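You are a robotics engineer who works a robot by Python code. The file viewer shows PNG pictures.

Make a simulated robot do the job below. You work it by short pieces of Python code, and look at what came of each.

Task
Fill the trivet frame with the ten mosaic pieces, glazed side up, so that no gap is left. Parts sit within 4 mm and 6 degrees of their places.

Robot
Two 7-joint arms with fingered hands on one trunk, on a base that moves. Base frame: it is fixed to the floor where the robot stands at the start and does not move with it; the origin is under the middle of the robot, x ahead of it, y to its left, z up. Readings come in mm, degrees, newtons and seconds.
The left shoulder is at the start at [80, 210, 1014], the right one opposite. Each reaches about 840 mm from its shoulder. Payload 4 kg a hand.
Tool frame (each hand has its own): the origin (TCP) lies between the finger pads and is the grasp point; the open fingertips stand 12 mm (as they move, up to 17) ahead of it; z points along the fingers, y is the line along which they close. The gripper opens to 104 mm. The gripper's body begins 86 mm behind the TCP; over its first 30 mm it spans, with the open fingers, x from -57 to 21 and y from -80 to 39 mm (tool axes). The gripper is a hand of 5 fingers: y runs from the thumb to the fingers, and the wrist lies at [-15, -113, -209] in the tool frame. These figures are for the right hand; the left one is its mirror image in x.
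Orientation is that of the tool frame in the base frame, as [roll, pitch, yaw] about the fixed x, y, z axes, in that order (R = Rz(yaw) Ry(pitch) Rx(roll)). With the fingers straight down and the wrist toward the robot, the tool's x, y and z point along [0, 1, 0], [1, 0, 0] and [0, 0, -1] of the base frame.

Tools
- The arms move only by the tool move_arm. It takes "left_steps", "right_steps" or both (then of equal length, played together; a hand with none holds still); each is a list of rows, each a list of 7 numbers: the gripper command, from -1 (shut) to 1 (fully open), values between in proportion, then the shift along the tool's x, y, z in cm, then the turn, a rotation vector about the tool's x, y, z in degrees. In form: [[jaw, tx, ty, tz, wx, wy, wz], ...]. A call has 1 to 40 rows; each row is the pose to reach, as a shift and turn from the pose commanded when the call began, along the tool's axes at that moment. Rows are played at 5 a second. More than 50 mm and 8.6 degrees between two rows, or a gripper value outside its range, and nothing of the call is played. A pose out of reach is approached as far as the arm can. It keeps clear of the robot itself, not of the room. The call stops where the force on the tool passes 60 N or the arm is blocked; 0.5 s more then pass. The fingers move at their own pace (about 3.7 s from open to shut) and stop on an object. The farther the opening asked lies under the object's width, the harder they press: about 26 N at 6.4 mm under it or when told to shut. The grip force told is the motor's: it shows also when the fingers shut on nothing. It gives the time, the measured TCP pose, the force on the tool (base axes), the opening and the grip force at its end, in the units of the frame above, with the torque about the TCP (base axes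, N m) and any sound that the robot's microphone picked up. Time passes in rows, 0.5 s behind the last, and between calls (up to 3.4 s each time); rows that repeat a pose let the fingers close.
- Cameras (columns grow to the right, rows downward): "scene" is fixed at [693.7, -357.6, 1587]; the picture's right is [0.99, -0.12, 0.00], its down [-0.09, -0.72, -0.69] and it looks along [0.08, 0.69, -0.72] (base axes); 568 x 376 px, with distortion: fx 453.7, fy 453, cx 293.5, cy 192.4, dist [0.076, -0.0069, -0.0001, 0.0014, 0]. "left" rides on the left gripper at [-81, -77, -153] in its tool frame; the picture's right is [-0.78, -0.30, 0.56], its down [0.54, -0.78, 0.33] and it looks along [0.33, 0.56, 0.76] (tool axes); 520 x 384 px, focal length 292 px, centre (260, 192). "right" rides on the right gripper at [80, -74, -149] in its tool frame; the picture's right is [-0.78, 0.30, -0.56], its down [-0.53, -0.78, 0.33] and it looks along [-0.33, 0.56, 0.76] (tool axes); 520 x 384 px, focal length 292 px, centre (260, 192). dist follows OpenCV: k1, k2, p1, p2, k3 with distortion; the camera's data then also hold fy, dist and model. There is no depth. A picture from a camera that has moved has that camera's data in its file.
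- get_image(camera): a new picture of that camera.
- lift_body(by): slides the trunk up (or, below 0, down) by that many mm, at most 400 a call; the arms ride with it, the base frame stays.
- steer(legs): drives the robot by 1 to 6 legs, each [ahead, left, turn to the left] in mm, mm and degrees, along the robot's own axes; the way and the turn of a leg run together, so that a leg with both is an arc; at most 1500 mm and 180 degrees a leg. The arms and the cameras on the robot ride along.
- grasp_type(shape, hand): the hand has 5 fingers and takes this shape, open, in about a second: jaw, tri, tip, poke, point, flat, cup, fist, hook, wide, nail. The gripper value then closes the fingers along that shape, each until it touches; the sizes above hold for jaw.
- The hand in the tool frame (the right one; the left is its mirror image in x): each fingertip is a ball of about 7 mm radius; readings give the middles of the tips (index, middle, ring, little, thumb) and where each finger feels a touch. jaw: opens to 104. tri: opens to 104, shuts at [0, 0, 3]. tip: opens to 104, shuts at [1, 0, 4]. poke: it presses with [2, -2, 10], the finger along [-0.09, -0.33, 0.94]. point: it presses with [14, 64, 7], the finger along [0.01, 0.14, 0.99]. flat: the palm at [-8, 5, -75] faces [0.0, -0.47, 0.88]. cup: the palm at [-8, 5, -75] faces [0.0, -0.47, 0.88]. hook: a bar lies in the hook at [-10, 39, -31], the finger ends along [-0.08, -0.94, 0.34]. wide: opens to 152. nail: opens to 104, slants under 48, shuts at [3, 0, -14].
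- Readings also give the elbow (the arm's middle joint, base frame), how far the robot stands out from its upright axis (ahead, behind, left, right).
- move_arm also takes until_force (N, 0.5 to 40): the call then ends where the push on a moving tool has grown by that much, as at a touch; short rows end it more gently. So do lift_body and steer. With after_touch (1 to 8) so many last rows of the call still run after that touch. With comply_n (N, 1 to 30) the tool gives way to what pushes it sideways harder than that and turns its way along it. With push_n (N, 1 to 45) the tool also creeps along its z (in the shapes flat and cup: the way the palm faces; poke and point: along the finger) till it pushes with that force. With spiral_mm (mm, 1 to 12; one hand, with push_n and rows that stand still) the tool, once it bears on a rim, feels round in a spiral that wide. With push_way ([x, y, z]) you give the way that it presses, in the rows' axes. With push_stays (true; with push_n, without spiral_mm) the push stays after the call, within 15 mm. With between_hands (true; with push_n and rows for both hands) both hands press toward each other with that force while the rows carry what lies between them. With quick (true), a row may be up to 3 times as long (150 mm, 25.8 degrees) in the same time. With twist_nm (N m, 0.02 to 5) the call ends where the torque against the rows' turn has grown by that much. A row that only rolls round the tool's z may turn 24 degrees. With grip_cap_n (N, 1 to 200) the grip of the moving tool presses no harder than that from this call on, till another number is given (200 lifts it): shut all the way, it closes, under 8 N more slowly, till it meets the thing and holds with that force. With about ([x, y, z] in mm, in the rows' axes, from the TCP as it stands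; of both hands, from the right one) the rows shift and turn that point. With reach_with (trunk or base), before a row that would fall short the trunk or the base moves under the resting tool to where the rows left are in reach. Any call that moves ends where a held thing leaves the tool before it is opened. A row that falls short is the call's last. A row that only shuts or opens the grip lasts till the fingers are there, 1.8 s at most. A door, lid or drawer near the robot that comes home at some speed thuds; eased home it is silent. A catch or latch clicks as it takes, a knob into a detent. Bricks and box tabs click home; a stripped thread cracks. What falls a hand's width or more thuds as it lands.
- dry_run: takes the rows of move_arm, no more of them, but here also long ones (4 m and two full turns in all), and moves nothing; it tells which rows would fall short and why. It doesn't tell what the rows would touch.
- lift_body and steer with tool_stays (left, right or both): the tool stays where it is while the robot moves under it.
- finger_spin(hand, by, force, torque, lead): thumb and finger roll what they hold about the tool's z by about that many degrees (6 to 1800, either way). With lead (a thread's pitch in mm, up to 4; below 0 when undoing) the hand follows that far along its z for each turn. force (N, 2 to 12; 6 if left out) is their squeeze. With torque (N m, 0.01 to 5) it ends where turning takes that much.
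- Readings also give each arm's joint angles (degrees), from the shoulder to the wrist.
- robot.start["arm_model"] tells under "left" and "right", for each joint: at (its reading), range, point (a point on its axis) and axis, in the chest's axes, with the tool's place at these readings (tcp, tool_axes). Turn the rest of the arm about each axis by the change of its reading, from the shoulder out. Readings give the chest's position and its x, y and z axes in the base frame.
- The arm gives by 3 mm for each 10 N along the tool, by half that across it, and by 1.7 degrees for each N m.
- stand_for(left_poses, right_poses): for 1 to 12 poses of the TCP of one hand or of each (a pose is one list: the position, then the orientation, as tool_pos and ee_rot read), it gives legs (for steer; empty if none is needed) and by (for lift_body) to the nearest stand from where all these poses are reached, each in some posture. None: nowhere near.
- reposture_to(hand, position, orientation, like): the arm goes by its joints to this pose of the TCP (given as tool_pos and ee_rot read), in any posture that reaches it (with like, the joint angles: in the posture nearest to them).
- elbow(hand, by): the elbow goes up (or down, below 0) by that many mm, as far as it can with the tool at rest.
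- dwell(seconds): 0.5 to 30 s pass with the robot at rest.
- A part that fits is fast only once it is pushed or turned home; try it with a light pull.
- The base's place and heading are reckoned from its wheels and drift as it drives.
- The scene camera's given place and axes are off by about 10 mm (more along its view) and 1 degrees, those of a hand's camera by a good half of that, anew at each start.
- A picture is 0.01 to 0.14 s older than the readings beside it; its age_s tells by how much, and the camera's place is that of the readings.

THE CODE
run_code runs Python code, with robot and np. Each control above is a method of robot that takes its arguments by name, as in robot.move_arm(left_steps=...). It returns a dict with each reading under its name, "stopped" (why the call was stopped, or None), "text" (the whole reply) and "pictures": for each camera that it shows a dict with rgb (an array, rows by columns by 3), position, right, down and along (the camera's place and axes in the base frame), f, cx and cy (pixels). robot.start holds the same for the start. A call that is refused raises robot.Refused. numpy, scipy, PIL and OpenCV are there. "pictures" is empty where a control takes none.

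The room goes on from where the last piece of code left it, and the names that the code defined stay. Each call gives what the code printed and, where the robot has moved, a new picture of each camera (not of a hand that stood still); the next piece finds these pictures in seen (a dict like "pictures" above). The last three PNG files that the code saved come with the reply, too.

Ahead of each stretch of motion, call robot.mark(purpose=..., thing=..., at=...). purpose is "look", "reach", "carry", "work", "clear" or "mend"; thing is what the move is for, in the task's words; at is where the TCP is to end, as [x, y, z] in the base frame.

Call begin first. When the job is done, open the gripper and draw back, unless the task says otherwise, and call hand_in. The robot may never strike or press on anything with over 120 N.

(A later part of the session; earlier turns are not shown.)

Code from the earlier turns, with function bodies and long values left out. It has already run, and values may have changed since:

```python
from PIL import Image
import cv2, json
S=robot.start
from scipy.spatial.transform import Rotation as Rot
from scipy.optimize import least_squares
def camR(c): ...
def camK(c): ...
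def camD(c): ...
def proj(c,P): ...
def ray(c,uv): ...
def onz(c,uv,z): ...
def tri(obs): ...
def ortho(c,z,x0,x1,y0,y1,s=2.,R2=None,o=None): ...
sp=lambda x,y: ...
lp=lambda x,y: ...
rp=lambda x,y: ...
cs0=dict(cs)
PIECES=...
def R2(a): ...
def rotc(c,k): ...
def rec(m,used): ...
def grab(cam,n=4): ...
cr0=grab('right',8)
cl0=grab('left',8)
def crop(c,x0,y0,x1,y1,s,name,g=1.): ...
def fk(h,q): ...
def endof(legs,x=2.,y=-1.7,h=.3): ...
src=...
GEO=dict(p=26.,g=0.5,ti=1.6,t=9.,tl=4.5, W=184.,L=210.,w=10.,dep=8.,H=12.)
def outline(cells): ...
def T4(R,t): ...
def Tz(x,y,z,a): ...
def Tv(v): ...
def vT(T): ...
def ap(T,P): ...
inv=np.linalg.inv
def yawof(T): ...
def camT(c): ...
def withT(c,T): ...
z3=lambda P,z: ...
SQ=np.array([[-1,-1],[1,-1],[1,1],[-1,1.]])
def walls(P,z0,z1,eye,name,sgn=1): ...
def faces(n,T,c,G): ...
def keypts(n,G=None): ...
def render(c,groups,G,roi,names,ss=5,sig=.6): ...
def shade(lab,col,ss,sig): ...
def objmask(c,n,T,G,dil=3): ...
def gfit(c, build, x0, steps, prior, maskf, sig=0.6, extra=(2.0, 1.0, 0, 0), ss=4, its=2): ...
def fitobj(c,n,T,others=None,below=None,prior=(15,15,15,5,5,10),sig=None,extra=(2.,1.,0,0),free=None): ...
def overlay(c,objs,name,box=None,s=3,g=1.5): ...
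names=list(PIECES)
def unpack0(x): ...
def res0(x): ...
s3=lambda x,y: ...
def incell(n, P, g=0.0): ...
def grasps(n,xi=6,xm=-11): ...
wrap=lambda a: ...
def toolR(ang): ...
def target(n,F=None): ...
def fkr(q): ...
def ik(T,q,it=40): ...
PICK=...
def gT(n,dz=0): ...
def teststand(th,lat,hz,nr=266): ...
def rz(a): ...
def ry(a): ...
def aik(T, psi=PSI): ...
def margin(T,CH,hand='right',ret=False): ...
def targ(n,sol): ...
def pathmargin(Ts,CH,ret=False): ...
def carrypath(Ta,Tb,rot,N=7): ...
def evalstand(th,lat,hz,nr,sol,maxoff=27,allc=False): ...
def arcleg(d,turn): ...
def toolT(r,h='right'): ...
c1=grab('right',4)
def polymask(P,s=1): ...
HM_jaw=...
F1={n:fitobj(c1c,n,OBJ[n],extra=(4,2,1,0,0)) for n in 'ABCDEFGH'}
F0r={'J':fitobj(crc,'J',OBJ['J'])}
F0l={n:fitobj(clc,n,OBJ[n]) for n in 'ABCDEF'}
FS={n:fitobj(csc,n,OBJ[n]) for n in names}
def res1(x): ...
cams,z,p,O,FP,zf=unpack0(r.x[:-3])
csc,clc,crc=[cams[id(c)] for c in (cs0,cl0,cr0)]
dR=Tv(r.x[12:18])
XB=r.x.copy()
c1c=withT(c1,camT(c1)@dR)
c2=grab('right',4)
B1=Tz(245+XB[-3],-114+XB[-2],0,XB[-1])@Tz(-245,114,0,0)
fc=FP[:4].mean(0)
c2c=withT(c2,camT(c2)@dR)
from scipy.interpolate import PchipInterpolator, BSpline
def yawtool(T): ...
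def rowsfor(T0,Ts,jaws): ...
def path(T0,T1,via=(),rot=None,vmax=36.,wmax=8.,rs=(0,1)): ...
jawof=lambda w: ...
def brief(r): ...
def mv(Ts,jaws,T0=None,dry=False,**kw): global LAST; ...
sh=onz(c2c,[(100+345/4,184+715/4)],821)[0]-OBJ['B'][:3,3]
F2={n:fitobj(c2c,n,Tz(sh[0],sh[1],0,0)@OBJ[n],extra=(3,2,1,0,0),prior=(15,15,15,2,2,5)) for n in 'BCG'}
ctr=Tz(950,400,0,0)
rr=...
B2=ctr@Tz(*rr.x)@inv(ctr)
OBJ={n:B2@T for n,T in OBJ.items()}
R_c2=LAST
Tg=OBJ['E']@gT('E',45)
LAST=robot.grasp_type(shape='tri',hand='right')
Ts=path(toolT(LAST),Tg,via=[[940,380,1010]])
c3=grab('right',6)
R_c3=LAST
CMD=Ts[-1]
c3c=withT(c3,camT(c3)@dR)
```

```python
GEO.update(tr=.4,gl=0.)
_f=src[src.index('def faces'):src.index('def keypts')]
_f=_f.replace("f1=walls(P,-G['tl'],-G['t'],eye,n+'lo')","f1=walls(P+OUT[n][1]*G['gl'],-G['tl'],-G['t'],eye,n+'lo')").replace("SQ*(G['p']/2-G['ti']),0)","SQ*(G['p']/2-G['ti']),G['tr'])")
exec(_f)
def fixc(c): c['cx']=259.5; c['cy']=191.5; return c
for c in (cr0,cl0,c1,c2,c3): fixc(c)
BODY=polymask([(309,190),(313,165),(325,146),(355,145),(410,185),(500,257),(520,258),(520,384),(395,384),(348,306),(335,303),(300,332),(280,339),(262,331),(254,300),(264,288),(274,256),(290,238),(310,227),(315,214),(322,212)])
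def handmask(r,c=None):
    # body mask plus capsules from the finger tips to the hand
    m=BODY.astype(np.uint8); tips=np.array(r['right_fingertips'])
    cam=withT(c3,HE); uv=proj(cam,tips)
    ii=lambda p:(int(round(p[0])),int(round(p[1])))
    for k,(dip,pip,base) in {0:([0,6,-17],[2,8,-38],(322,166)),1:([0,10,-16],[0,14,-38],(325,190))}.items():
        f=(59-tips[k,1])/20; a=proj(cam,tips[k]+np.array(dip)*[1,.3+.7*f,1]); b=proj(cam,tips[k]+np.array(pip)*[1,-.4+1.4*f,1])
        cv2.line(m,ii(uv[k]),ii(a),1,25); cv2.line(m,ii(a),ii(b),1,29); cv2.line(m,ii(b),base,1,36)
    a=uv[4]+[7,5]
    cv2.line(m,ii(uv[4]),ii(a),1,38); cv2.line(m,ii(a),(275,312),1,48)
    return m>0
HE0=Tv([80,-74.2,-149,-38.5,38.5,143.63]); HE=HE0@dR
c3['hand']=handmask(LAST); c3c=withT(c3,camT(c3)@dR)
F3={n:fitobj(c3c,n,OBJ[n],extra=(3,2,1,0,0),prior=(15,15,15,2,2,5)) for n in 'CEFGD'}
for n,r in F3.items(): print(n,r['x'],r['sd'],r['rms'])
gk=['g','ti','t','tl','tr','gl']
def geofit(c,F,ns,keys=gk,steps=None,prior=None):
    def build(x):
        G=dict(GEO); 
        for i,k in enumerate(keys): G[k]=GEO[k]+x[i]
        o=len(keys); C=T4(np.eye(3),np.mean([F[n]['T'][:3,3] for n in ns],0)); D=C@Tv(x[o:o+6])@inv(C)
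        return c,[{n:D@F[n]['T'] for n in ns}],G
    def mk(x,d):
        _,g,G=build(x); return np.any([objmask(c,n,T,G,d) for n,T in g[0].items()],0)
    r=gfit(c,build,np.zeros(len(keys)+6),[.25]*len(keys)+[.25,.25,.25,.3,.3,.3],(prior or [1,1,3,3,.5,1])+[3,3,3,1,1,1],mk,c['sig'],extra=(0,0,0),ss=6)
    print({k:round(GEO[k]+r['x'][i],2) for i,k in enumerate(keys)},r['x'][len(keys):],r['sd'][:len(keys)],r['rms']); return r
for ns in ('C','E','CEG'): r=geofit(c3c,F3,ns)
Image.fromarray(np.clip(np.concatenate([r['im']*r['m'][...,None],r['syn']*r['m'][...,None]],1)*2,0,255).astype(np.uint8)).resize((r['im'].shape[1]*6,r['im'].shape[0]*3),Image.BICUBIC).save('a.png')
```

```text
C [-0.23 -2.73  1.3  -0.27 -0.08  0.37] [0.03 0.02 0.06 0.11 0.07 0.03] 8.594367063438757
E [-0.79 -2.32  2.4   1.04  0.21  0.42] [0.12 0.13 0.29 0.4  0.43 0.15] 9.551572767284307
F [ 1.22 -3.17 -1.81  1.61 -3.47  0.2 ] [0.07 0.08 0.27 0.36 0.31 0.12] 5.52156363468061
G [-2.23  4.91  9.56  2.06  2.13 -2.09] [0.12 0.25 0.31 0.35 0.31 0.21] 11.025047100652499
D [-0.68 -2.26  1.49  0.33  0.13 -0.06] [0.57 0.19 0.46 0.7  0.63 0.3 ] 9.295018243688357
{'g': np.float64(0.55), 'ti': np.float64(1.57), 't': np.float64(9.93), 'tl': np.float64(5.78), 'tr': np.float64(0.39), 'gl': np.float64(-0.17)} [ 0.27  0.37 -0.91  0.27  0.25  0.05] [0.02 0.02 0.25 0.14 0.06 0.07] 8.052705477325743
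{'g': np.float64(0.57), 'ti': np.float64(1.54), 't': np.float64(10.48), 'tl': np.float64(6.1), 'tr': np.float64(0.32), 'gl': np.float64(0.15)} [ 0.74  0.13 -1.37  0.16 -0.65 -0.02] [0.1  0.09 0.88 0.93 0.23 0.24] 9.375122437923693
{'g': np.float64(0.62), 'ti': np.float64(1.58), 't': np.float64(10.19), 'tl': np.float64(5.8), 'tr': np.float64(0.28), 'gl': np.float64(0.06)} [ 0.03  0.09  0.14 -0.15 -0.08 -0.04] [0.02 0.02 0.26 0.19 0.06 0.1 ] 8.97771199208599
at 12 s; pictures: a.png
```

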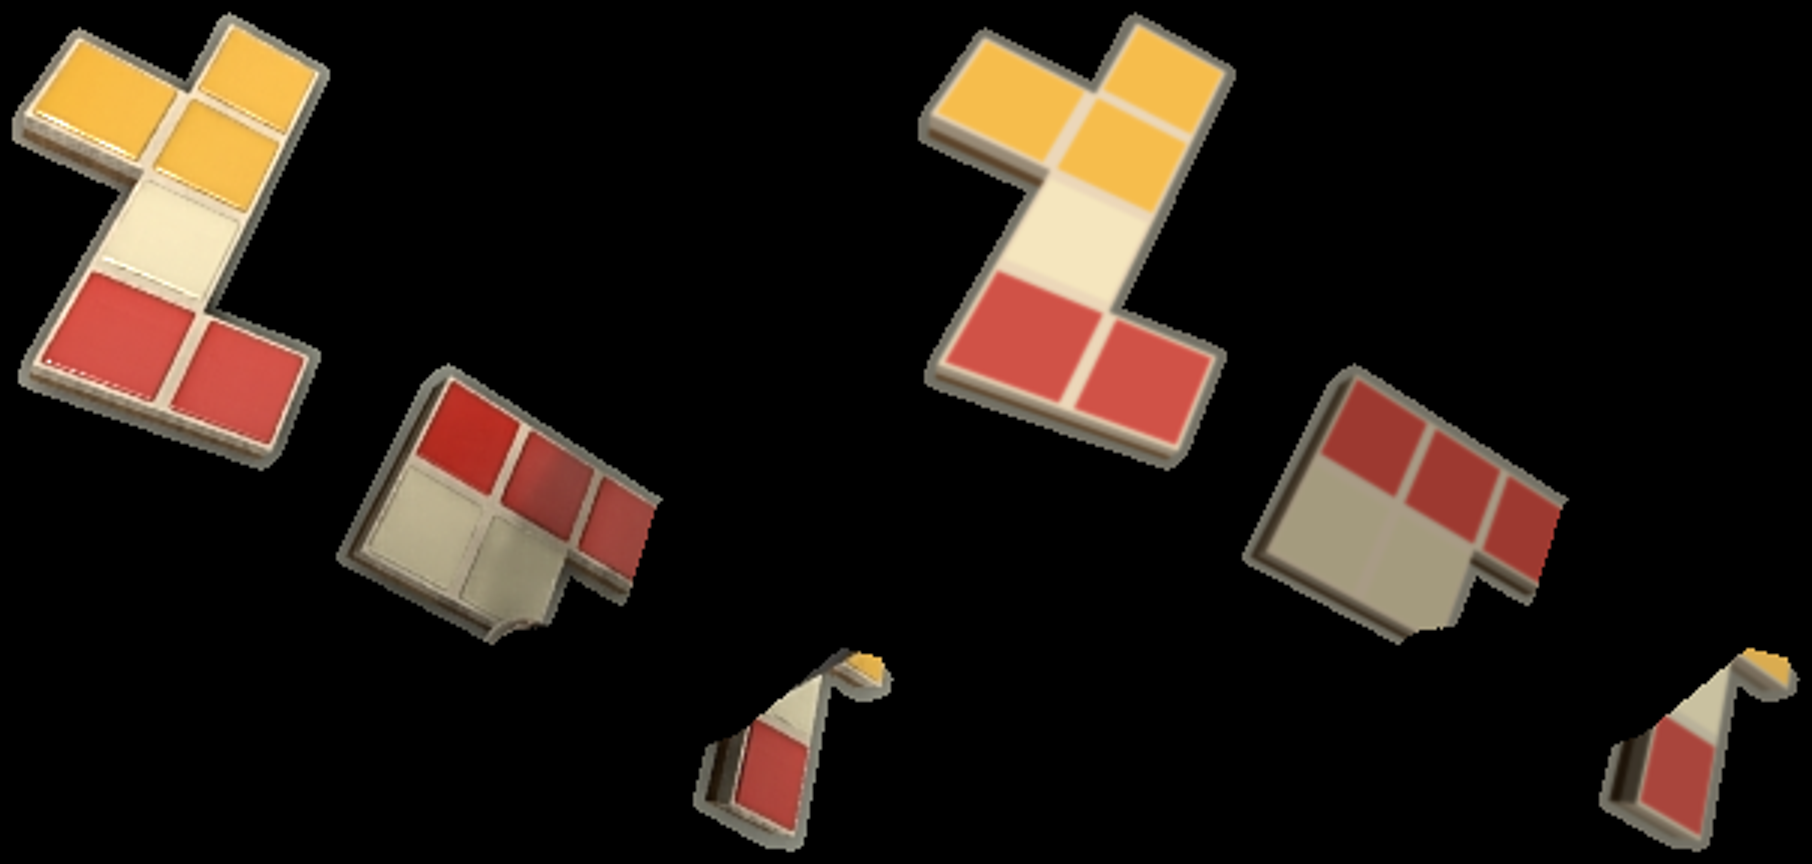

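```python
GEO.update(g=.6,ti=1.57,t=10.,tl=5.8,tr=.33)
def corners(n,G=None):
    G=G or GEO
    if n=='frame':
        a,b=G['W']/2+G['w'],G['L']/2+G['w']; s=np.linspace(-1,1,7)[:-1]
        return z3(np.r_[np.c_[s*a,0*s-b],np.c_[0*s+a,s*b],np.c_[-s*a,0*s+b],np.c_[0*s-a,-s*b]],0)
    return z3(((np.array(list(PIECES[n]),float)[:,None]+SQ*.42).reshape(-1,2))*G['p'],0)
def obsof(c,n,T):
    uv=proj(c,ap(T,corners(n))); Hh,Ww=c['rgb'].shape[:2]
    ok=(uv[:,0]>3)&(uv[:,0]<Ww-4)&(uv[:,1]>3)&(uv[:,1]<Hh-4)
    if 'hand' in c:
        i=np.clip(np.round(uv).astype(int),0,[Ww-1,Hh-1]); ok&=~c['hand'][i[:,1],i[:,0]]
    return uv,ok
def refit(c,F):
    return {n:obsof(c,n,fitobj(c,n,f['T'],extra=(1,0,0),prior=(15,15,15,2,2,5))['T']) for n,f in F.items()}
def toolest(c,r):
    # mean of the two readings of the tool pose
    Ta=camT(c)@inv(HE0); return Ta@Tv(vT(inv(Ta)@toolT(r))*WR)
WR=.5
for c in (crc,clc,c1c,c2c): fixc(c)
VIEWS=[dict(T=toolest(cr0,S),obs=refit(crc,F0r),base=0),dict(T=camT(c1)@inv(HE0),obs=refit(c1c,{n:F1[n] for n in 'ABCDEFGH'}),base=1),
       dict(T=toolest(c2,R_c2),obs=refit(c2c,F2),c=c2,r=R_c2),dict(T=toolest(c3,R_c3),obs=refit(c3c,{n:F3[n] for n in 'CEFD'}),c=c3,r=R_c3)]
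OBS_S=refit(csc,FS); OBS_L=refit(clc,F0l)
TIPOBS=[(np.array(R_c3['right_fingertips'][0]),np.array([160+484/5-.5,120+396/5-.5])),(np.array(R_c3['right_fingertips'][1]),np.array([160+570/5-.5,120+455/5-.5]))]
allo=names+['frame']
def BA(show=True):
    global HE
    nv=len(VIEWS); p0=GEO['p']; CO={n:corners(n) for n in allo}
    def un(x):
        he=HE0@Tv(x[:6]); z,p,zf=x[6:9]
        O={n:Tz(x[9+3*i],x[10+3*i],zf if n=='frame' else z,x[11+3*i]) for i,n in enumerate(allo)}
        tl=Tz(950,300,820,0); tl=tl@Tv([0,0,0,x[60],x[61],0])@inv(tl)
        O={n:tl@T for n,T in O.items()}
        cb=Tz(400,-80,0,0); Bs=[cb@Tz(x[42+3*i],x[43+3*i],0,x[44+3*i])@inv(cb) for i in range(2)]
        return he,p,O,Bs
    def res(x):
        he,p,O,Bs=un(x); r=[]
        def add(c,obs,s):
            for n,(uv,ok) in obs.items():
                if ok.any(): r.append(((proj(c,ap(O[n],CO[n][ok]*p/p0))-uv[ok])/s).ravel())
        add(withT(cs0,Bs[0]@camT(cs0)@Tv(x[48:54])),OBS_S,.6); add(withT(cl0,Bs[0]@camT(cl0)@Tv(x[54:60])),OBS_L,.6)
        for i,V in enumerate(VIEWS):
            e=x[62+6*i:68+6*i]; T=V['T']@Tv(e)@he
            if 'base' in V: T=Bs[V['base']]@T
            add(withT(c3,T),V['obs'],.4); r.append(e/SIGV)
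        cam=withT(c3,he)
        for P,uv in TIPOBS: r.append((proj(cam,P)-uv)/1.5)
        for f in EXTRA: r.append(np.atleast_1d(f(he,p,O)))
        r+=[x[:6]/[4,4,7,.6,.6,.6],x[48:54]/[7,7,12,.7,.7,.7],x[54:60]/[4,4,7,.6,.6,.6],x[42:48]/[12,12,1.2,8,8,.8],x[60:62]/.1]
        return np.concatenate(r)
    x=np.r_[vT(inv(HE0)@HE),OBJ0['A'][2,3],p0,OBJ0['frame'][2,3],np.concatenate([[*OBJ0[n][:2,3],yawof(OBJ0[n])] for n in allo]),np.zeros(20+6*nv)]
    r=least_squares(lambda y:np.r_[res(y),(y-x)[[8,39,40,41]]/10],x,method='lm'); he,p,O,Bs=un(r.x); sd=np.sqrt(np.diag(inv(r.jac.T@r.jac)))
    if show:
        print('cost',r.cost,len(r.fun),'HE',r.x[:6],sd[:6],'z,p,zf',r.x[6:9],sd[6:9],'tilt',r.x[60:62],'base',r.x[42:48])
        for i,V in enumerate(VIEWS):
            e=r.x[62+6*i:68+6*i]; V['Tba']=V['T']@Tv(e)
            if 'c' in V: print(i,'vs cam',vT(inv(camT(V['c'])@inv(HE0))@V['Tba']),'vs tool',vT(inv(toolT(V['r']))@V['Tba']))
    return he,p,O,r
SIGV=np.array([.6,.6,.6,.1,.1,.1]); EXTRA=[]; OBJ0=dict(OBJ)
he,p,O,rb=BA()
```

```text
cost 80.7390737097803 1414 HE [  4.58  -1.37 -10.17   0.74   0.41  -0.84] [0.88 0.88 3.62 0.14 0.14 0.19] z,p,zf [822.58  25.33 824.4 ] [ 3.27  0.09 10.  ] tilt [ 0.03 -0.04] base [-2.17 -2.2   1.1  -4.45 -0.57  0.51]
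2 vs cam [-0.37 -0.13  0.21 -0.03 -0.02  0.01] vs tool [ 0.21  0.51  0.36 -0.03 -0.02  0.02]
3 vs cam [ 0.76 -0.21  0.81 -0.    0.01  0.01] vs tool [-0.74 -0.15 -0.67  0.08 -0.05 -0.05]
at 12 s; pictures: none, as the robot has not moved
```

```python
def accept(he,p,O):
    global HE
    s=p/GEO['p']
    for k in GEO: GEO[k]*=s
    HE=he; OBJ0.update(O)
    for n in O:
        if n not in MOVED: OBJ[n]=O[n]
MOVED=set(); accept(he,p,O)
Tnow=VIEWS[-1]['Tba']
print(vT(inv(CMD)@Tnow))
Tg=OBJ['E']@gT('E',11)
Ts=path(Tnow,Tg,vmax=15); mv(Ts,jawof(64),T0=Tnow)
Ts=[Tz(0,0,-1.2*i,0)@Tg for i in range(1,16)]
mv(Ts,jawof(64),T0=Tg,until_force=2.0); print(LAST['text'])
```

```text
[-1.59 -2.31  0.75  0.48  0.15 -0.19]
stopped None | pos [979.1, 410.3, 833.9] [179.7, 0.0, 140.7] F [1.3, 0.1, 0.2] [-0.02, -0.04, 0.02] w 64.3 grip 0.0
 tips [[8.9, 39.6, 3.9], [-8.3, 38.7, 3.9], [-24.7, -7.4, -55.2], [-35.7, -8.3, -62.2], [-0.2, -40.3, 3.0]] 
 q [-4.9, 39.6, 11.2, 69.8, -13.1, -71.7, 8.7] elbow [774.3, 70.8, 928.6] chest [495.0, -79.8, 1173.9] {"right joints allow a turn about the tool's z of": [90.0, -90.0]}
 err [ 2.82  2.82 -0.24 -0.25  0.01  0.18]
stopped stopped in row 5 (right hand): the force on the tool changed by as much as was asked; the commanded pose now lies on the row's line, as far along as the tool got | pos [979.3, 408.6, 831.8] [179.7, 0.0, 140.8] F [-0.5, 1.2, 0.6] [0.0, -0.01, 0.0] w 64.3 grip 0.1
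 tips [[8.9, 39.6, 3.9], [-9.6, 39.3, 4.4], [-24.7, -7.4, -55.2], [-35.7, -8.3, -62.2], [-0.2, -40.3, 3.0]] 
 q [-4.8, 39.5, 11.2, 69.3, -13.0, -71.1, 8.7] elbow [775.3, 69.1, 929.5] chest [494.8, -79.9, 1173.9] {'right_touch': [None, [-12.3, 37.8, 11.5], None, None, [4.4, -45.3, 11.1]], "right joints allow a turn about the tool's z of": [80.0, -90.0], 'stopped in row 5 (right hand)': "the force on the tool changed by as much as was asked; the commanded pose now lies on the row's line, as far along as the tool got"}
 err [  1.59   1.64 -16.14  -0.25   0.01   0.08]
clock: 14.7
left_tool_pos: [270.0, 478.1, 1211.8]
left_ee_rot: [-179.9, 0.0, 155.7]
left_wrist_force: [0.0, -1.1, 0.6]
left_ft_torque: [-0.02, 0.01, -0.02]
left_width: 103.9
left_grip_force: 0.0
left_shape: jaw
left_fingertips: [[-5.5, 58.2, 3.2], [10.5, 59.3, 4.1], [28.4, 59.7, -0.1], [42.9, 56.4, -19.1], [-0.2, -58.5, 1.9]]
left_joint angles: [70.7, 90.1, -27.8, 85.9, 75.5, -115.2, 5.7]
left_elbow: [113.2, 276.9, 1158.5]
right_tool_pos: [979.3, 408.6, 831.8]
right_ee_rot: [179.7, 0.0, 140.8]
right_wrist_force: [-0.5, 1.2, 0.6]
right_ft_torque: [0.0, -0.01, 0.0]
right_width: 64.3
right_grip_force: 0.1
right_shape: tri
right_fingertips: [[8.9, 39.6, 3.9], [-9.6, 39.3, 4.4], [-24.7, -7.4, -55.2], [-35.7, -8.3, -62.2], [-0.2, -40.3, 3.0]]
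right_touch: [-, [-12.3, 37.8, 11.5], -, -, [4.4, -45.3, 11.1]]
right_joint angles: [-4.8, 39.5, 11.2, 69.3, -13.0, -71.1, 8.7]
right_elbow: [775.3, 69.1, 929.5]
right joints allow a turn about the tool's z of: [80.0, -90.0]
trunk travel left (down, up): [-548.0, 292.0]
robot x, y, heading: [497.9, -82.2, 66.0]
stands out: [716.0, 270.0, 558.0, 304.0]
chest position: [494.8, -79.9, 1173.9]
chest axes: [[0.4122, 0.9111, -0.0024], [-0.9111, 0.4122, -0.0012], [-0.0001, 0.0027, 1.0]]
stopped in row 5 (right hand): the force on the tool changed by as much as was asked; the commanded pose now lies on the row's line, as far along as the tool got
at 15 s; pictures: scene, right
```

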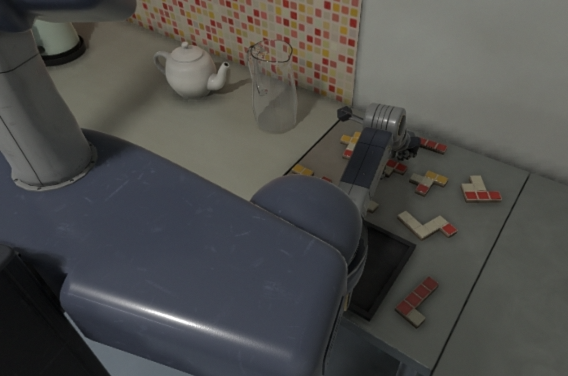

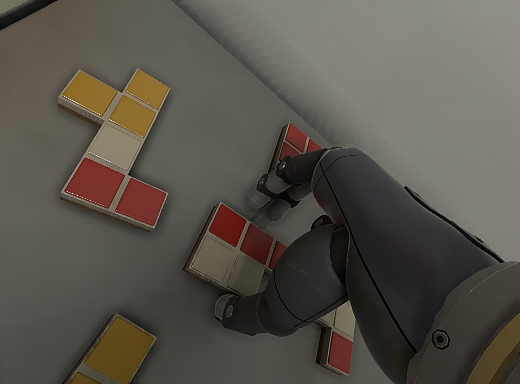

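```python
CMD=CMD@inv(Tnow)@Tg; print(vT(CMD)); 
def snap(n=4):
    c=fixc(grab('right',n)); c['sig']=.35; c['hand']=handmask(LAST); 
    T=toolest(c,LAST); return c,T,withT(c,T@HE)
c4,T4e,c4c=snap(); print(vT(T4e),vT(camT(c4)@inv(HE0)))
F4={n:fitobj(c4c,n,OBJ[n],extra=(3,2,1,0,0),prior=(15,15,15,2,2,5)) for n in 'CEFD'}
for n,r in F4.items(): print(n,r['x'],r['sd'],r['rms'])
VIEWS.append(dict(T=T4e,obs={n:obsof(c4c,n,f['T']) for n,f in F4.items()},c=c4,r=LAST))
# table lies at tool z 11.3 in this view
cam_in=[(inv(camT(c4c))@F4[n]['T'],n) for n in 'CEFD']
def posefrom(cc,obs,O,p=1.):
    f=lambda x:np.concatenate([(proj(withT(cc,camT(cc)@Tv(x)),ap(O[n],corners(n)[ok]))-uv[ok]).ravel() for n,(uv,ok) in obs.items()])
    r=least_squares(f,np.zeros(6)); return camT(cc)@Tv(r.x),np.sqrt((r.fun**2).mean())
Tc4,e=posefrom(c4c,VIEWS[-1]['obs'],OBJ); E4=inv(Tc4)@OBJ['E']@Tz(12,-20,-GEO['t'],0); p4=GEO['p']; print(e)
EXTRA=[lambda he,p,O:(ap(he,E4[:3,3]*p/p4)[2]-11.3)/.3]
he,p,O,rb=BA()
crop(c4,160,120,360,384,5,'b.png',2.6)
```

```text
[979.97 409.27 834.43  60.42 169.21   0.7 ]
[979.61 408.71 831.46  60.32 169.39   0.36] [979.92 408.83 831.12  60.28 169.31   0.27]
C [ 0.08  0.39  0.29 -0.28 -0.22  0.09] [0.03 0.01 0.05 0.07 0.04 0.02] 8.646929786456289
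E [-0.59  0.78  1.21  0.51  0.16 -0.19] [0.15 0.13 0.32 0.37 0.47 0.23] 12.33211168116775
F [-0.04  0.15 -0.81 -0.83 -0.12 -0.07] [0.08 0.09 0.36 0.38 0.44 0.12] 5.333376807970157
D [-11.38   5.38  10.42  -0.51   2.57  -1.03] [0.48 0.26 0.61 0.7  0.58 0.44] 11.849320688293929
0.22549011527583496
cost 96.17022544364309 1521 HE [  5.28  -1.26 -18.21   0.86   0.27  -1.01] [0.86 0.88 0.89 0.12 0.12 0.17] z,p,zf [830.05  25.22 824.25] [ 0.55  0.06 10.  ] tilt [ 0.07 -0.03] base [-0.37 -6.03  1.05 -2.68 -2.    0.47]
2 vs cam [-0.34  0.11  0.37 -0.05 -0.01  0.04] vs tool [ 0.24  0.75  0.52 -0.04 -0.02  0.05]
3 vs cam [ 0.89 -0.41  0.62 -0.03  0.02  0.  ] vs tool [-0.61 -0.35 -0.86  0.06 -0.04 -0.05]
4 vs cam [-0.03 -0.3  -0.42  0.03  0.11 -0.05] vs tool [-0.36  0.27  0.26  0.07 -0.09 -0.05]
at 15 s; pictures: b.png
```

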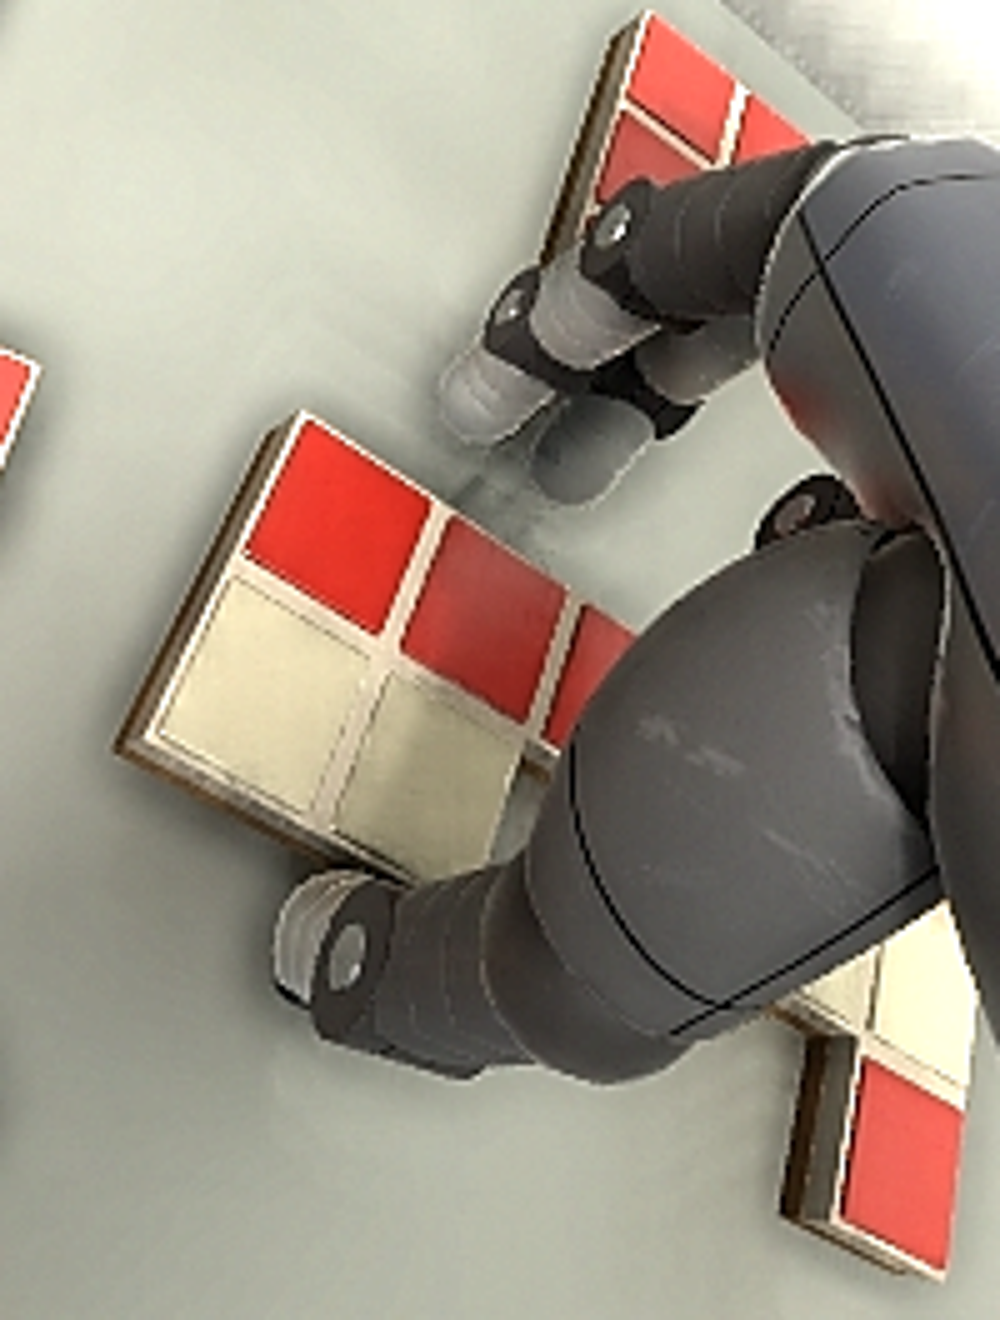

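```python
accept(he,p,O); OBJ0['frame']=OBJ['frame']=Tz(0,0,8,0)@OBJ['frame']
def tipsover(c,r,he,box=(180,140,330,384),s=5):
    x0,y0,x1,y1=box; im=cv2.resize(np.clip(c['rgb'][y0:y1,x0:x1]*2.2,0,255).astype(np.uint8),None,fx=s,fy=s,interpolation=cv2.INTER_CUBIC)
    cam=withT(c,he)
    for k,rad in ((0,7),(1,7.3),(4,8.2)):
        P=np.array(r['right_fingertips'][k]); d=P-cam['position']; d/=np.linalg.norm(d); a=np.cross(d,[0,0,1]);a/=np.linalg.norm(a);b=np.cross(d,a)
        th=np.linspace(0,6.283,40)[:,None]; uv=proj(cam,P+rad*(np.cos(th)*a+np.sin(th)*b))
        cv2.polylines(im,[np.round(((uv-[x0,y0]+.5)*s-.5)*16).astype(np.int32)],True,(0,255,255),1,cv2.LINE_AA,4)
    return im
Image.fromarray(np.concatenate([tipsover(cr0,S,HE),tipsover(c3,R_c3,HE)],1)).save('a.png')
f0=c3['f']
for fs,k1 in ((.97,0),(.985,0),(1,0),(1.015,0),(1,-.01),(1,.01)):
    c3['f']=f0*fs; c3['dist']=[k1,0,0,0,0]; he,p,O,rb=BA(False); print(fs,k1,rb.cost,rb.x[:9])
c3['f']=f0; del c3['dist']
```

```text
0.97 0 177.25285809726716 [  8.32  -1.16 -19.65   0.98  -0.3   -1.57 833.61  25.52 832.02]
0.985 0 122.9057836412619 [  6.76  -1.21 -18.95   0.92  -0.01  -1.29 831.81  25.37 832.02]
1 0 96.17022544488272 [  5.28  -1.26 -18.21   0.86   0.27  -1.01 830.05  25.22 832.02]
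1.015 0 96.30781154635797 [  3.88  -1.33 -17.44   0.8    0.54  -0.74 828.34  25.07 832.02]
1 -0.01 96.30451774898694 [  5.07  -1.19 -19.14   0.92   0.36  -1.   831.02  25.33 832.02]
1 0.01 117.19877065141011 [  5.48  -1.33 -17.3    0.8    0.19  -1.02 829.11  25.11 832.02]
at 15 s; pictures: a.png
```

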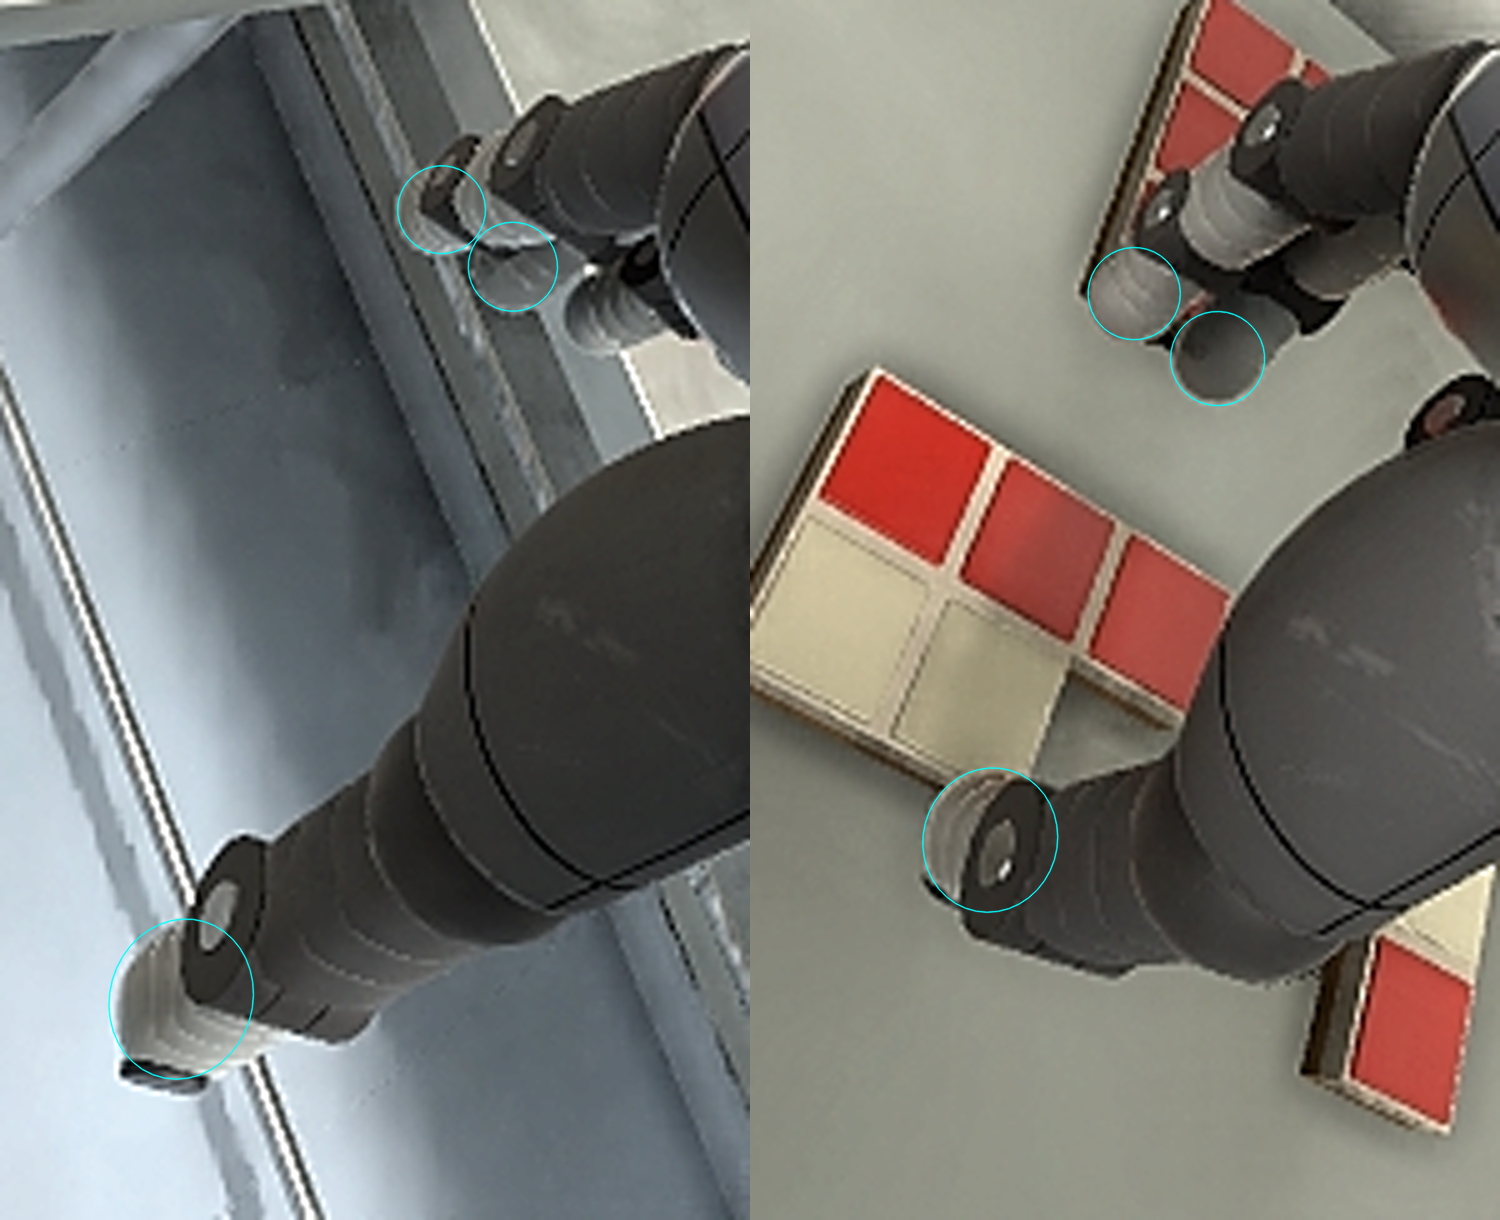

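```python
he,p,O,rb=BA(False); accept(he,p,O)
Tnow=VIEWS[-1]['Tba']; Tg=OBJ['E']@gT('E',4.5); print(vT(inv(Tnow)@Tg))
CMD[2,3]=Tnow[2,3]
def go(Ts,jaws,T0,**kw):
    # Ts are given relative to the belief T0 of where the tool is
    global CMD
    r=mv(Ts,jaws,T0=T0,**kw)
    if not kw.get('dry'): CMD=CMD@inv(T0)@Ts[-1]
    return r
wid=lambda n:PICK[n][2]*GEO['p']-2*GEO['g']
T1=Tnow@Tv(vT(inv(Tnow)@Tg)*[.4,.4,.9,.5,.5,.5])
go([T1,Tg,Tg,Tg,Tg,Tg],[jawof(64)]*3+[jawof(wid('E')-8)]*3,Tnow,grip_cap_n=12)
c5,T5,c5c=snap()
f=fitobj(c5c,'E',OBJ['E'],prior=(15,15,15,3,3,5)); print(f['x'],f['sd']); print('in hand',vT(inv(gT('E'))@inv(HE@f['Tc'])))
crop(c5,160,120,360,384,4,'b.png',2.6)
```

```text
[ 1.85 -6.54 -3.18  0.16  0.11 -0.18]
stopped None | pos [974.4, 404.3, 834.7] [179.8, 0.0, 140.7] F [0.3, 0.4, -0.2] [-0.01, 0.01, 0.0] w 43.2 grip 10.4
 tips [[9.1, 29.3, 4.3], [-8.9, 28.9, 4.6], [-23.9, -7.6, -62.7], [-36.0, -6.5, -70.0], [-0.3, -30.9, 3.3]] 
 q [-5.3, 38.5, 11.2, 71.6, -13.0, -72.5, 8.9] elbow [771.1, 65.2, 925.3] chest [495.0, -79.8, 1173.9] {'left_mean force': [0.06, 0.04, 0.12], 'right_mean force': [0.16, 0.09, 0.11], 'right_touch': [[9.1, 24.2, 4.0], [-9.4, 23.8, 3.5], None, None, [-0.1, -25.0, 3.9]], "right joints allow a turn about the tool's z of": [90.0, -100.0]}
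 err [-0.41 -0.15 -0.01 -0.13 -0.02  0.33]
[-3.54  1.55  3.41  2.46  1.95 -1.01] [0.18 0.17 0.28 0.54 0.51 0.25]
in hand [-2.47  2.92 -1.59 -2.15 -2.55 -0.74]
at 17 s; pictures: scene, right, b.png
```

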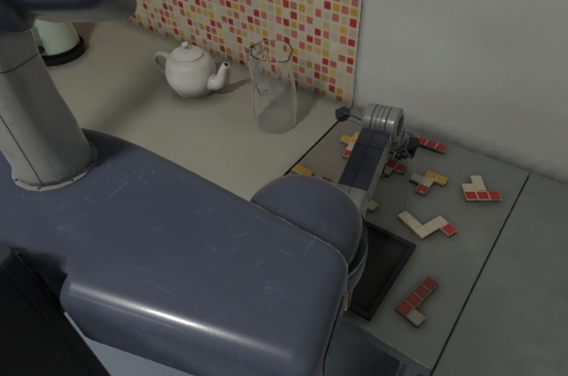

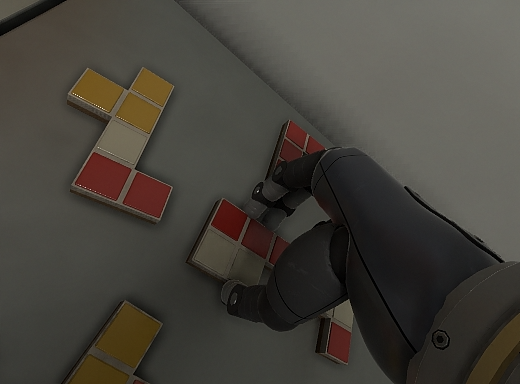

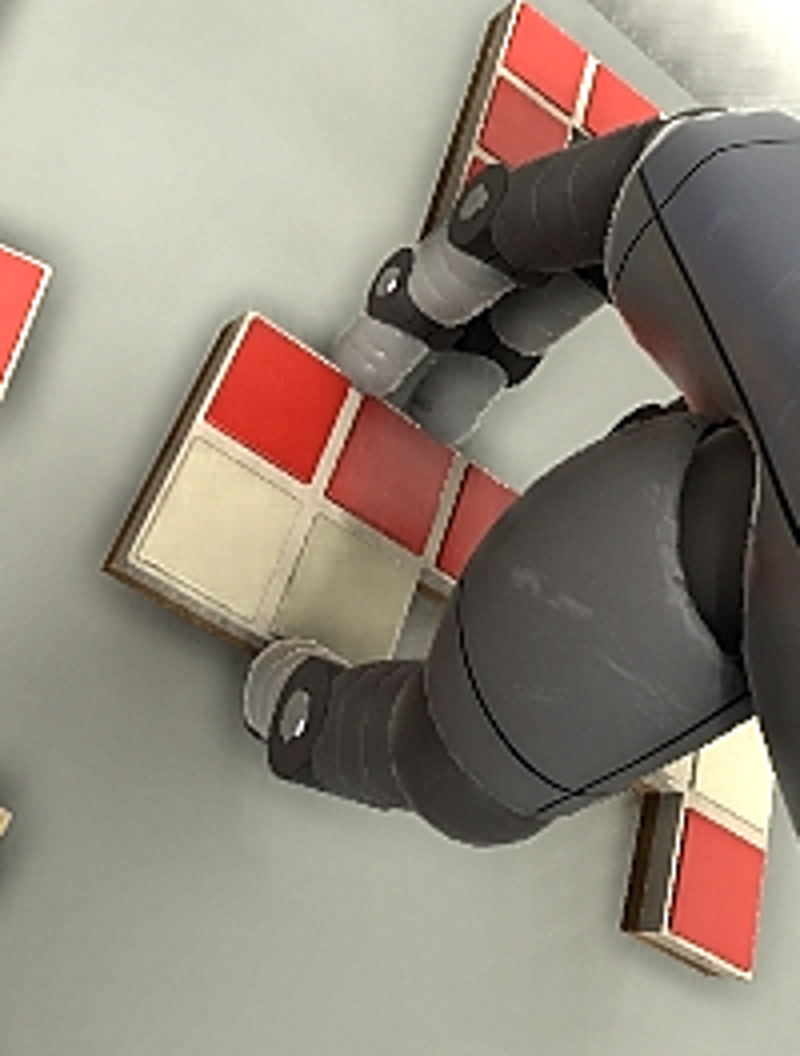

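```python
_f2=_f.replace("""+[(z3(np.array(k)*G['p']+SQ*(G['p']/2-G['ti']),G['tr']),n+v[0]) for k,v in PIECES[n].items()]""",
"""
        for k,v in PIECES[n].items():
            Q=np.array(k)*G['p']+SQ*(G['p']/2-G['ti'])
            f2+=walls(Q,G['tr'],0,eye,n+'tw'+v[0])+[(z3(Q,G['tr']),n+'T'+str(k))]""")
exec(_f2)
def desharp(im,a,s):
    P=16; x=cv2.copyMakeBorder(im.astype(np.float32),P,P,P,P,cv2.BORDER_REFLECT)
    fy=np.fft.fftfreq(x.shape[0])[:,None]; fx=np.fft.rfftfreq(x.shape[1])[None]
    Hh=1+a*(1-np.exp(-2*np.pi**2*s*s*(fx**2+fy**2)))
    return np.fft.irfft2(np.fft.rfft2(x,axes=(0,1))/Hh[...,None],s=x.shape[:2],axes=(0,1))[P:-P,P:-P].astype(np.float32)
print(c5['rgb'][66:82,150:164,1])
for a,s,sg in [(0,1,.35),(.5,1,.35),(1,1,.35),(1,1,.5),(.5,1.5,.35),(1,.7,.35),(1,.7,.5),(1.5,1,.5),(1,1.5,.35)]:
    cc=dict(c5c); cc['rgb']=desharp(c5['rgb'],a,s)
    out=[]
    for n in 'CE':
        f=fitobj(cc,n,OBJ[n],prior=(15,15,15,3,3,5),sig=sg,extra=(1,0,0,0)); out+=[f['x'],round(f['rms'],2)]
    print(a,s,sg,*out)
```

```text
[[ 76  77  78  79  79  80  82  83  83  83  83  84  84  86]
 [ 75  75  77  78  80  79  81  81  81  82  83  84  84  84]
 [ 75  74  75  76  77  78  79  79  81  82  82  82  83  84]
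 [ 72  73  73  74  76  76  78  78  79  80  81  82  83  83]
 [ 66  69  72  73  74  74  76  77  78  79  80  81  82  81]
 [101  64  68  73  73  74  74  76  76  77  79  79  80  81]
 [100 100  70  64  68  73  73  73  74  76  77  78  80  80]
 [ 96  99  99 111  74  67  71  72  75  74  75  76  78  78]
 [ 96  96  96  98 111  83  65  67  73  74  73  74  76  77]
 [ 97  97  97  96 100 103  92  82  64  70  72  74  74  75]
 [ 97  97  97  97  97  97 100 101 109  61  67  71  73  75]
 [ 96  97  97  96  97  97  96  99 101 109  73  65  67  73]
 [ 97  97  97  98  97  96  97  97  97  99 102  98  79  64]
 [ 97  97  97  96  97  97  97  97  96  97  98  99 111 101]
 [ 97  98  98  97  97  97  97  97  97  97  97  97  97  99]
 [ 97  98  98  97  97  97  97  97  97  98  97  97  97  97]]
0 1 0.35 [ 0.08  0.05  0.4  -0.18  0.01  0.01] 7.91 [-1.37  0.18  0.16  0.7  -1.67 -0.26] 7.83
0.5 1 0.35 [ 0.04  0.06  0.47 -0.1   0.04  0.01] 6.28 [-1.22  0.05 -0.2   0.87 -1.21 -0.33] 7.04
1 1 0.35 [ 0.05  0.07  0.48 -0.19  0.03 -0.01] 5.6 [-1.38  0.18 -0.12  1.38 -0.79 -0.39] 6.76
1 1 0.5 [ 0.15  0.07  0.33 -0.13 -0.02  0.03] 5.63 [-1.5   0.12  0.12  0.75 -0.19 -0.54] 6.66
0.5 1.5 0.35 [ 0.06  0.06  0.47 -0.2   0.    0.01] 6.18 [-1.49  0.18  0.02  1.3  -1.09 -0.38] 6.91
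1 0.7 0.35 [ 0.07  0.06  0.44 -0.13  0.01  0.02] 5.91 [-1.25  0.11 -0.19  0.93 -1.11 -0.3 ] 6.92
1 0.7 0.5 [ 0.2   0.08  0.25 -0.16 -0.1   0.04] 6.0 [-1.36  0.05 -0.28  0.92 -1.02 -0.44] 6.99
1.5 1 0.5 [-0.02  0.08  0.62 -0.44 -0.06  0.02] 5.33 [-1.78  0.54  1.01  1.92 -1.18 -0.2 ] 6.55
1 1.5 0.35 [ 0.06  0.07  0.46 -0.13  0.05  0.02] 5.48 [-1.82  0.5   0.76  1.68 -0.37 -0.49] 6.55
at 17 s; pictures: none, as the robot has not moved
```

```python
def snap(n=4):
    L=[robot.get_image(camera='right')['pictures']['right'] for _ in range(n)]
    c=fixc(dict(L[-1])); c['raw']=np.mean([l['rgb'].astype(np.float32) for l in L],0); c['rgb']=desharp(c['raw'],.7,1.)
    c['sig']=.35; c['hand']=handmask(LAST); T=toolest(c,LAST); return c,T,withT(c,T@HE)
def showfit(r,name='a.png',s=5,g=2.2):
    m=r['m'][...,None]; a=np.concatenate([r['im']*(.4+.6*m)*g,r['syn']*m*g,(128+(r['im']-r['syn'])*4)*m],1)
    Image.fromarray(np.clip(a,0,255).astype(np.uint8)).resize((int(a.shape[1]*s),int(a.shape[0]*s)),Image.BICUBIC).save(name)
c5,T5,c5c=snap()
fC=fitobj(c5c,'C',OBJ['C'],free=[0,1,2,5]); print(fC['x'])
f=fitobj(c5c,'E',OBJ['E'],free=[0,1,5]); print(f['x'],f['sd']); print('in hand',vT(inv(gT('E'))@inv(HE@f['Tc']))); showfit(f)
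GH=HE@f['Tc']
Th=Tz(0,0,22,0)@target('E')@inv(GH); print(vT(Th))
Ts=path(T5,Th,via=[T5[:3,3]+[0,0,45],Th[:3,3]+[0,0,25]],rs=(.07,.95)); go(Ts,jawof(wid('E')-8),T5,dry=True)
```

```text
[0.16 0.06 0.31 0.03]
[-1.42  0.09 -0.92] [0.06 0.04 0.09]
in hand [-1.11  0.83 -4.87 -0.19 -0.1  -0.65]
[801.16 250.42 860.75 -76.46 162.88   0.4 ]
15 every row is in reach
right fingertips at the last pose, as now bent (base frame): [[772.0, 263.0, 857.0], [784.0, 277.0, 857.0], [821.0, 265.0, 923.0], [829.0, 274.0, 930.0], [824.0, 231.0, 857.0]]
at 17 s; pictures: scene, a.png
```

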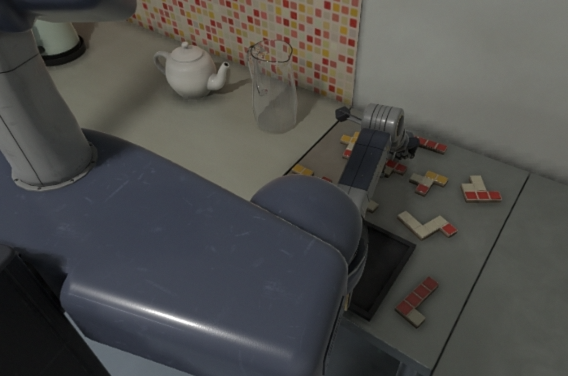

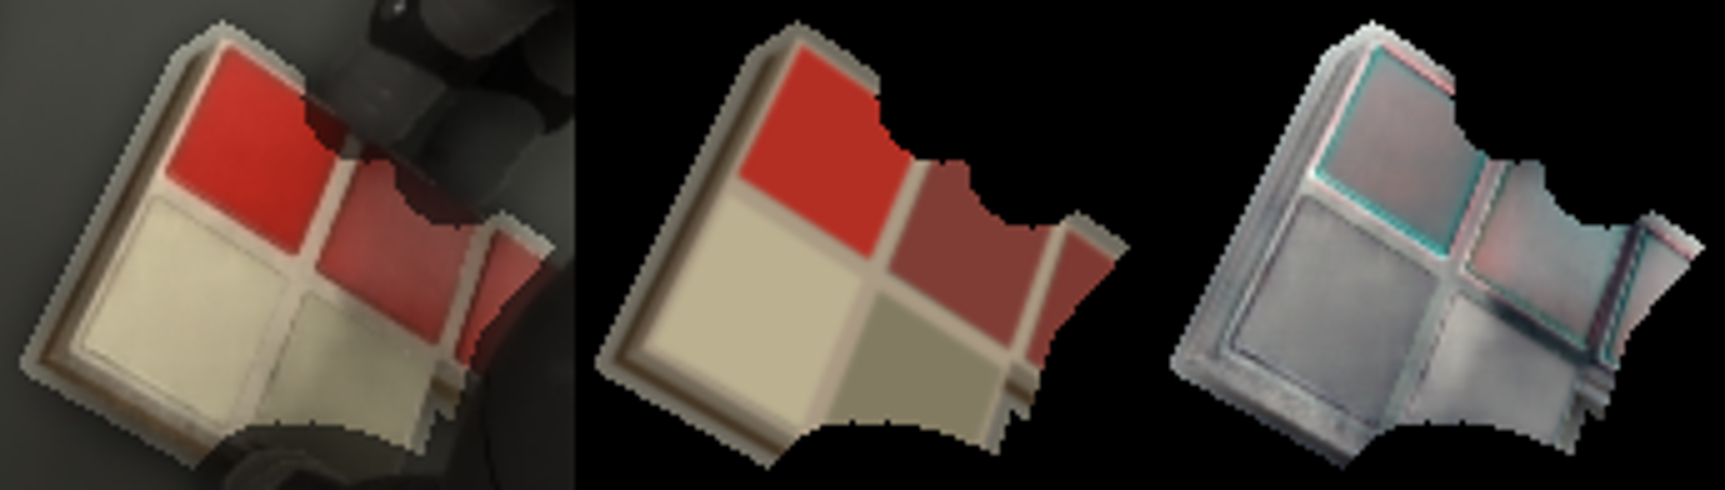

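```python
MOVED.add('E')
robot.mark(purpose='carry',thing='P-shaped mosaic piece',at=(target('E')@inv(GH))[:3,3].round().tolist())
go(Ts,jawof(wid('E')-8),T5)
```

```text
stopped None | pos [799.8, 251.0, 860.5] [179.7, 0.3, -129.6] F [0.4, 0.1, -0.5] [-0.04, 0.0, 0.0] w 43.2 grip 9.6
 tips [[9.2, 27.2, 4.3], [-8.2, 28.0, 4.3], [-25.5, -3.9, -65.1], [-36.8, -5.9, -70.7], [-0.3, -30.9, 3.3]] 
 q [2.8, 22.4, 6.1, 101.0, 38.1, -112.6, -65.0] elbow [763.0, -10.0, 888.6] chest [494.8, -80.3, 1173.9] {'right_touch': [[8.7, 23.1, 4.0], [-8.1, 22.6, 4.0], None, None, [0.2, -26.0, 4.9]], "right joints allow a turn about the tool's z of": [130.0, -160.0]}
 err [ 0.42  1.42  0.26 -0.09 -0.13 -0.11]
at 21 s; pictures: scene, right
```

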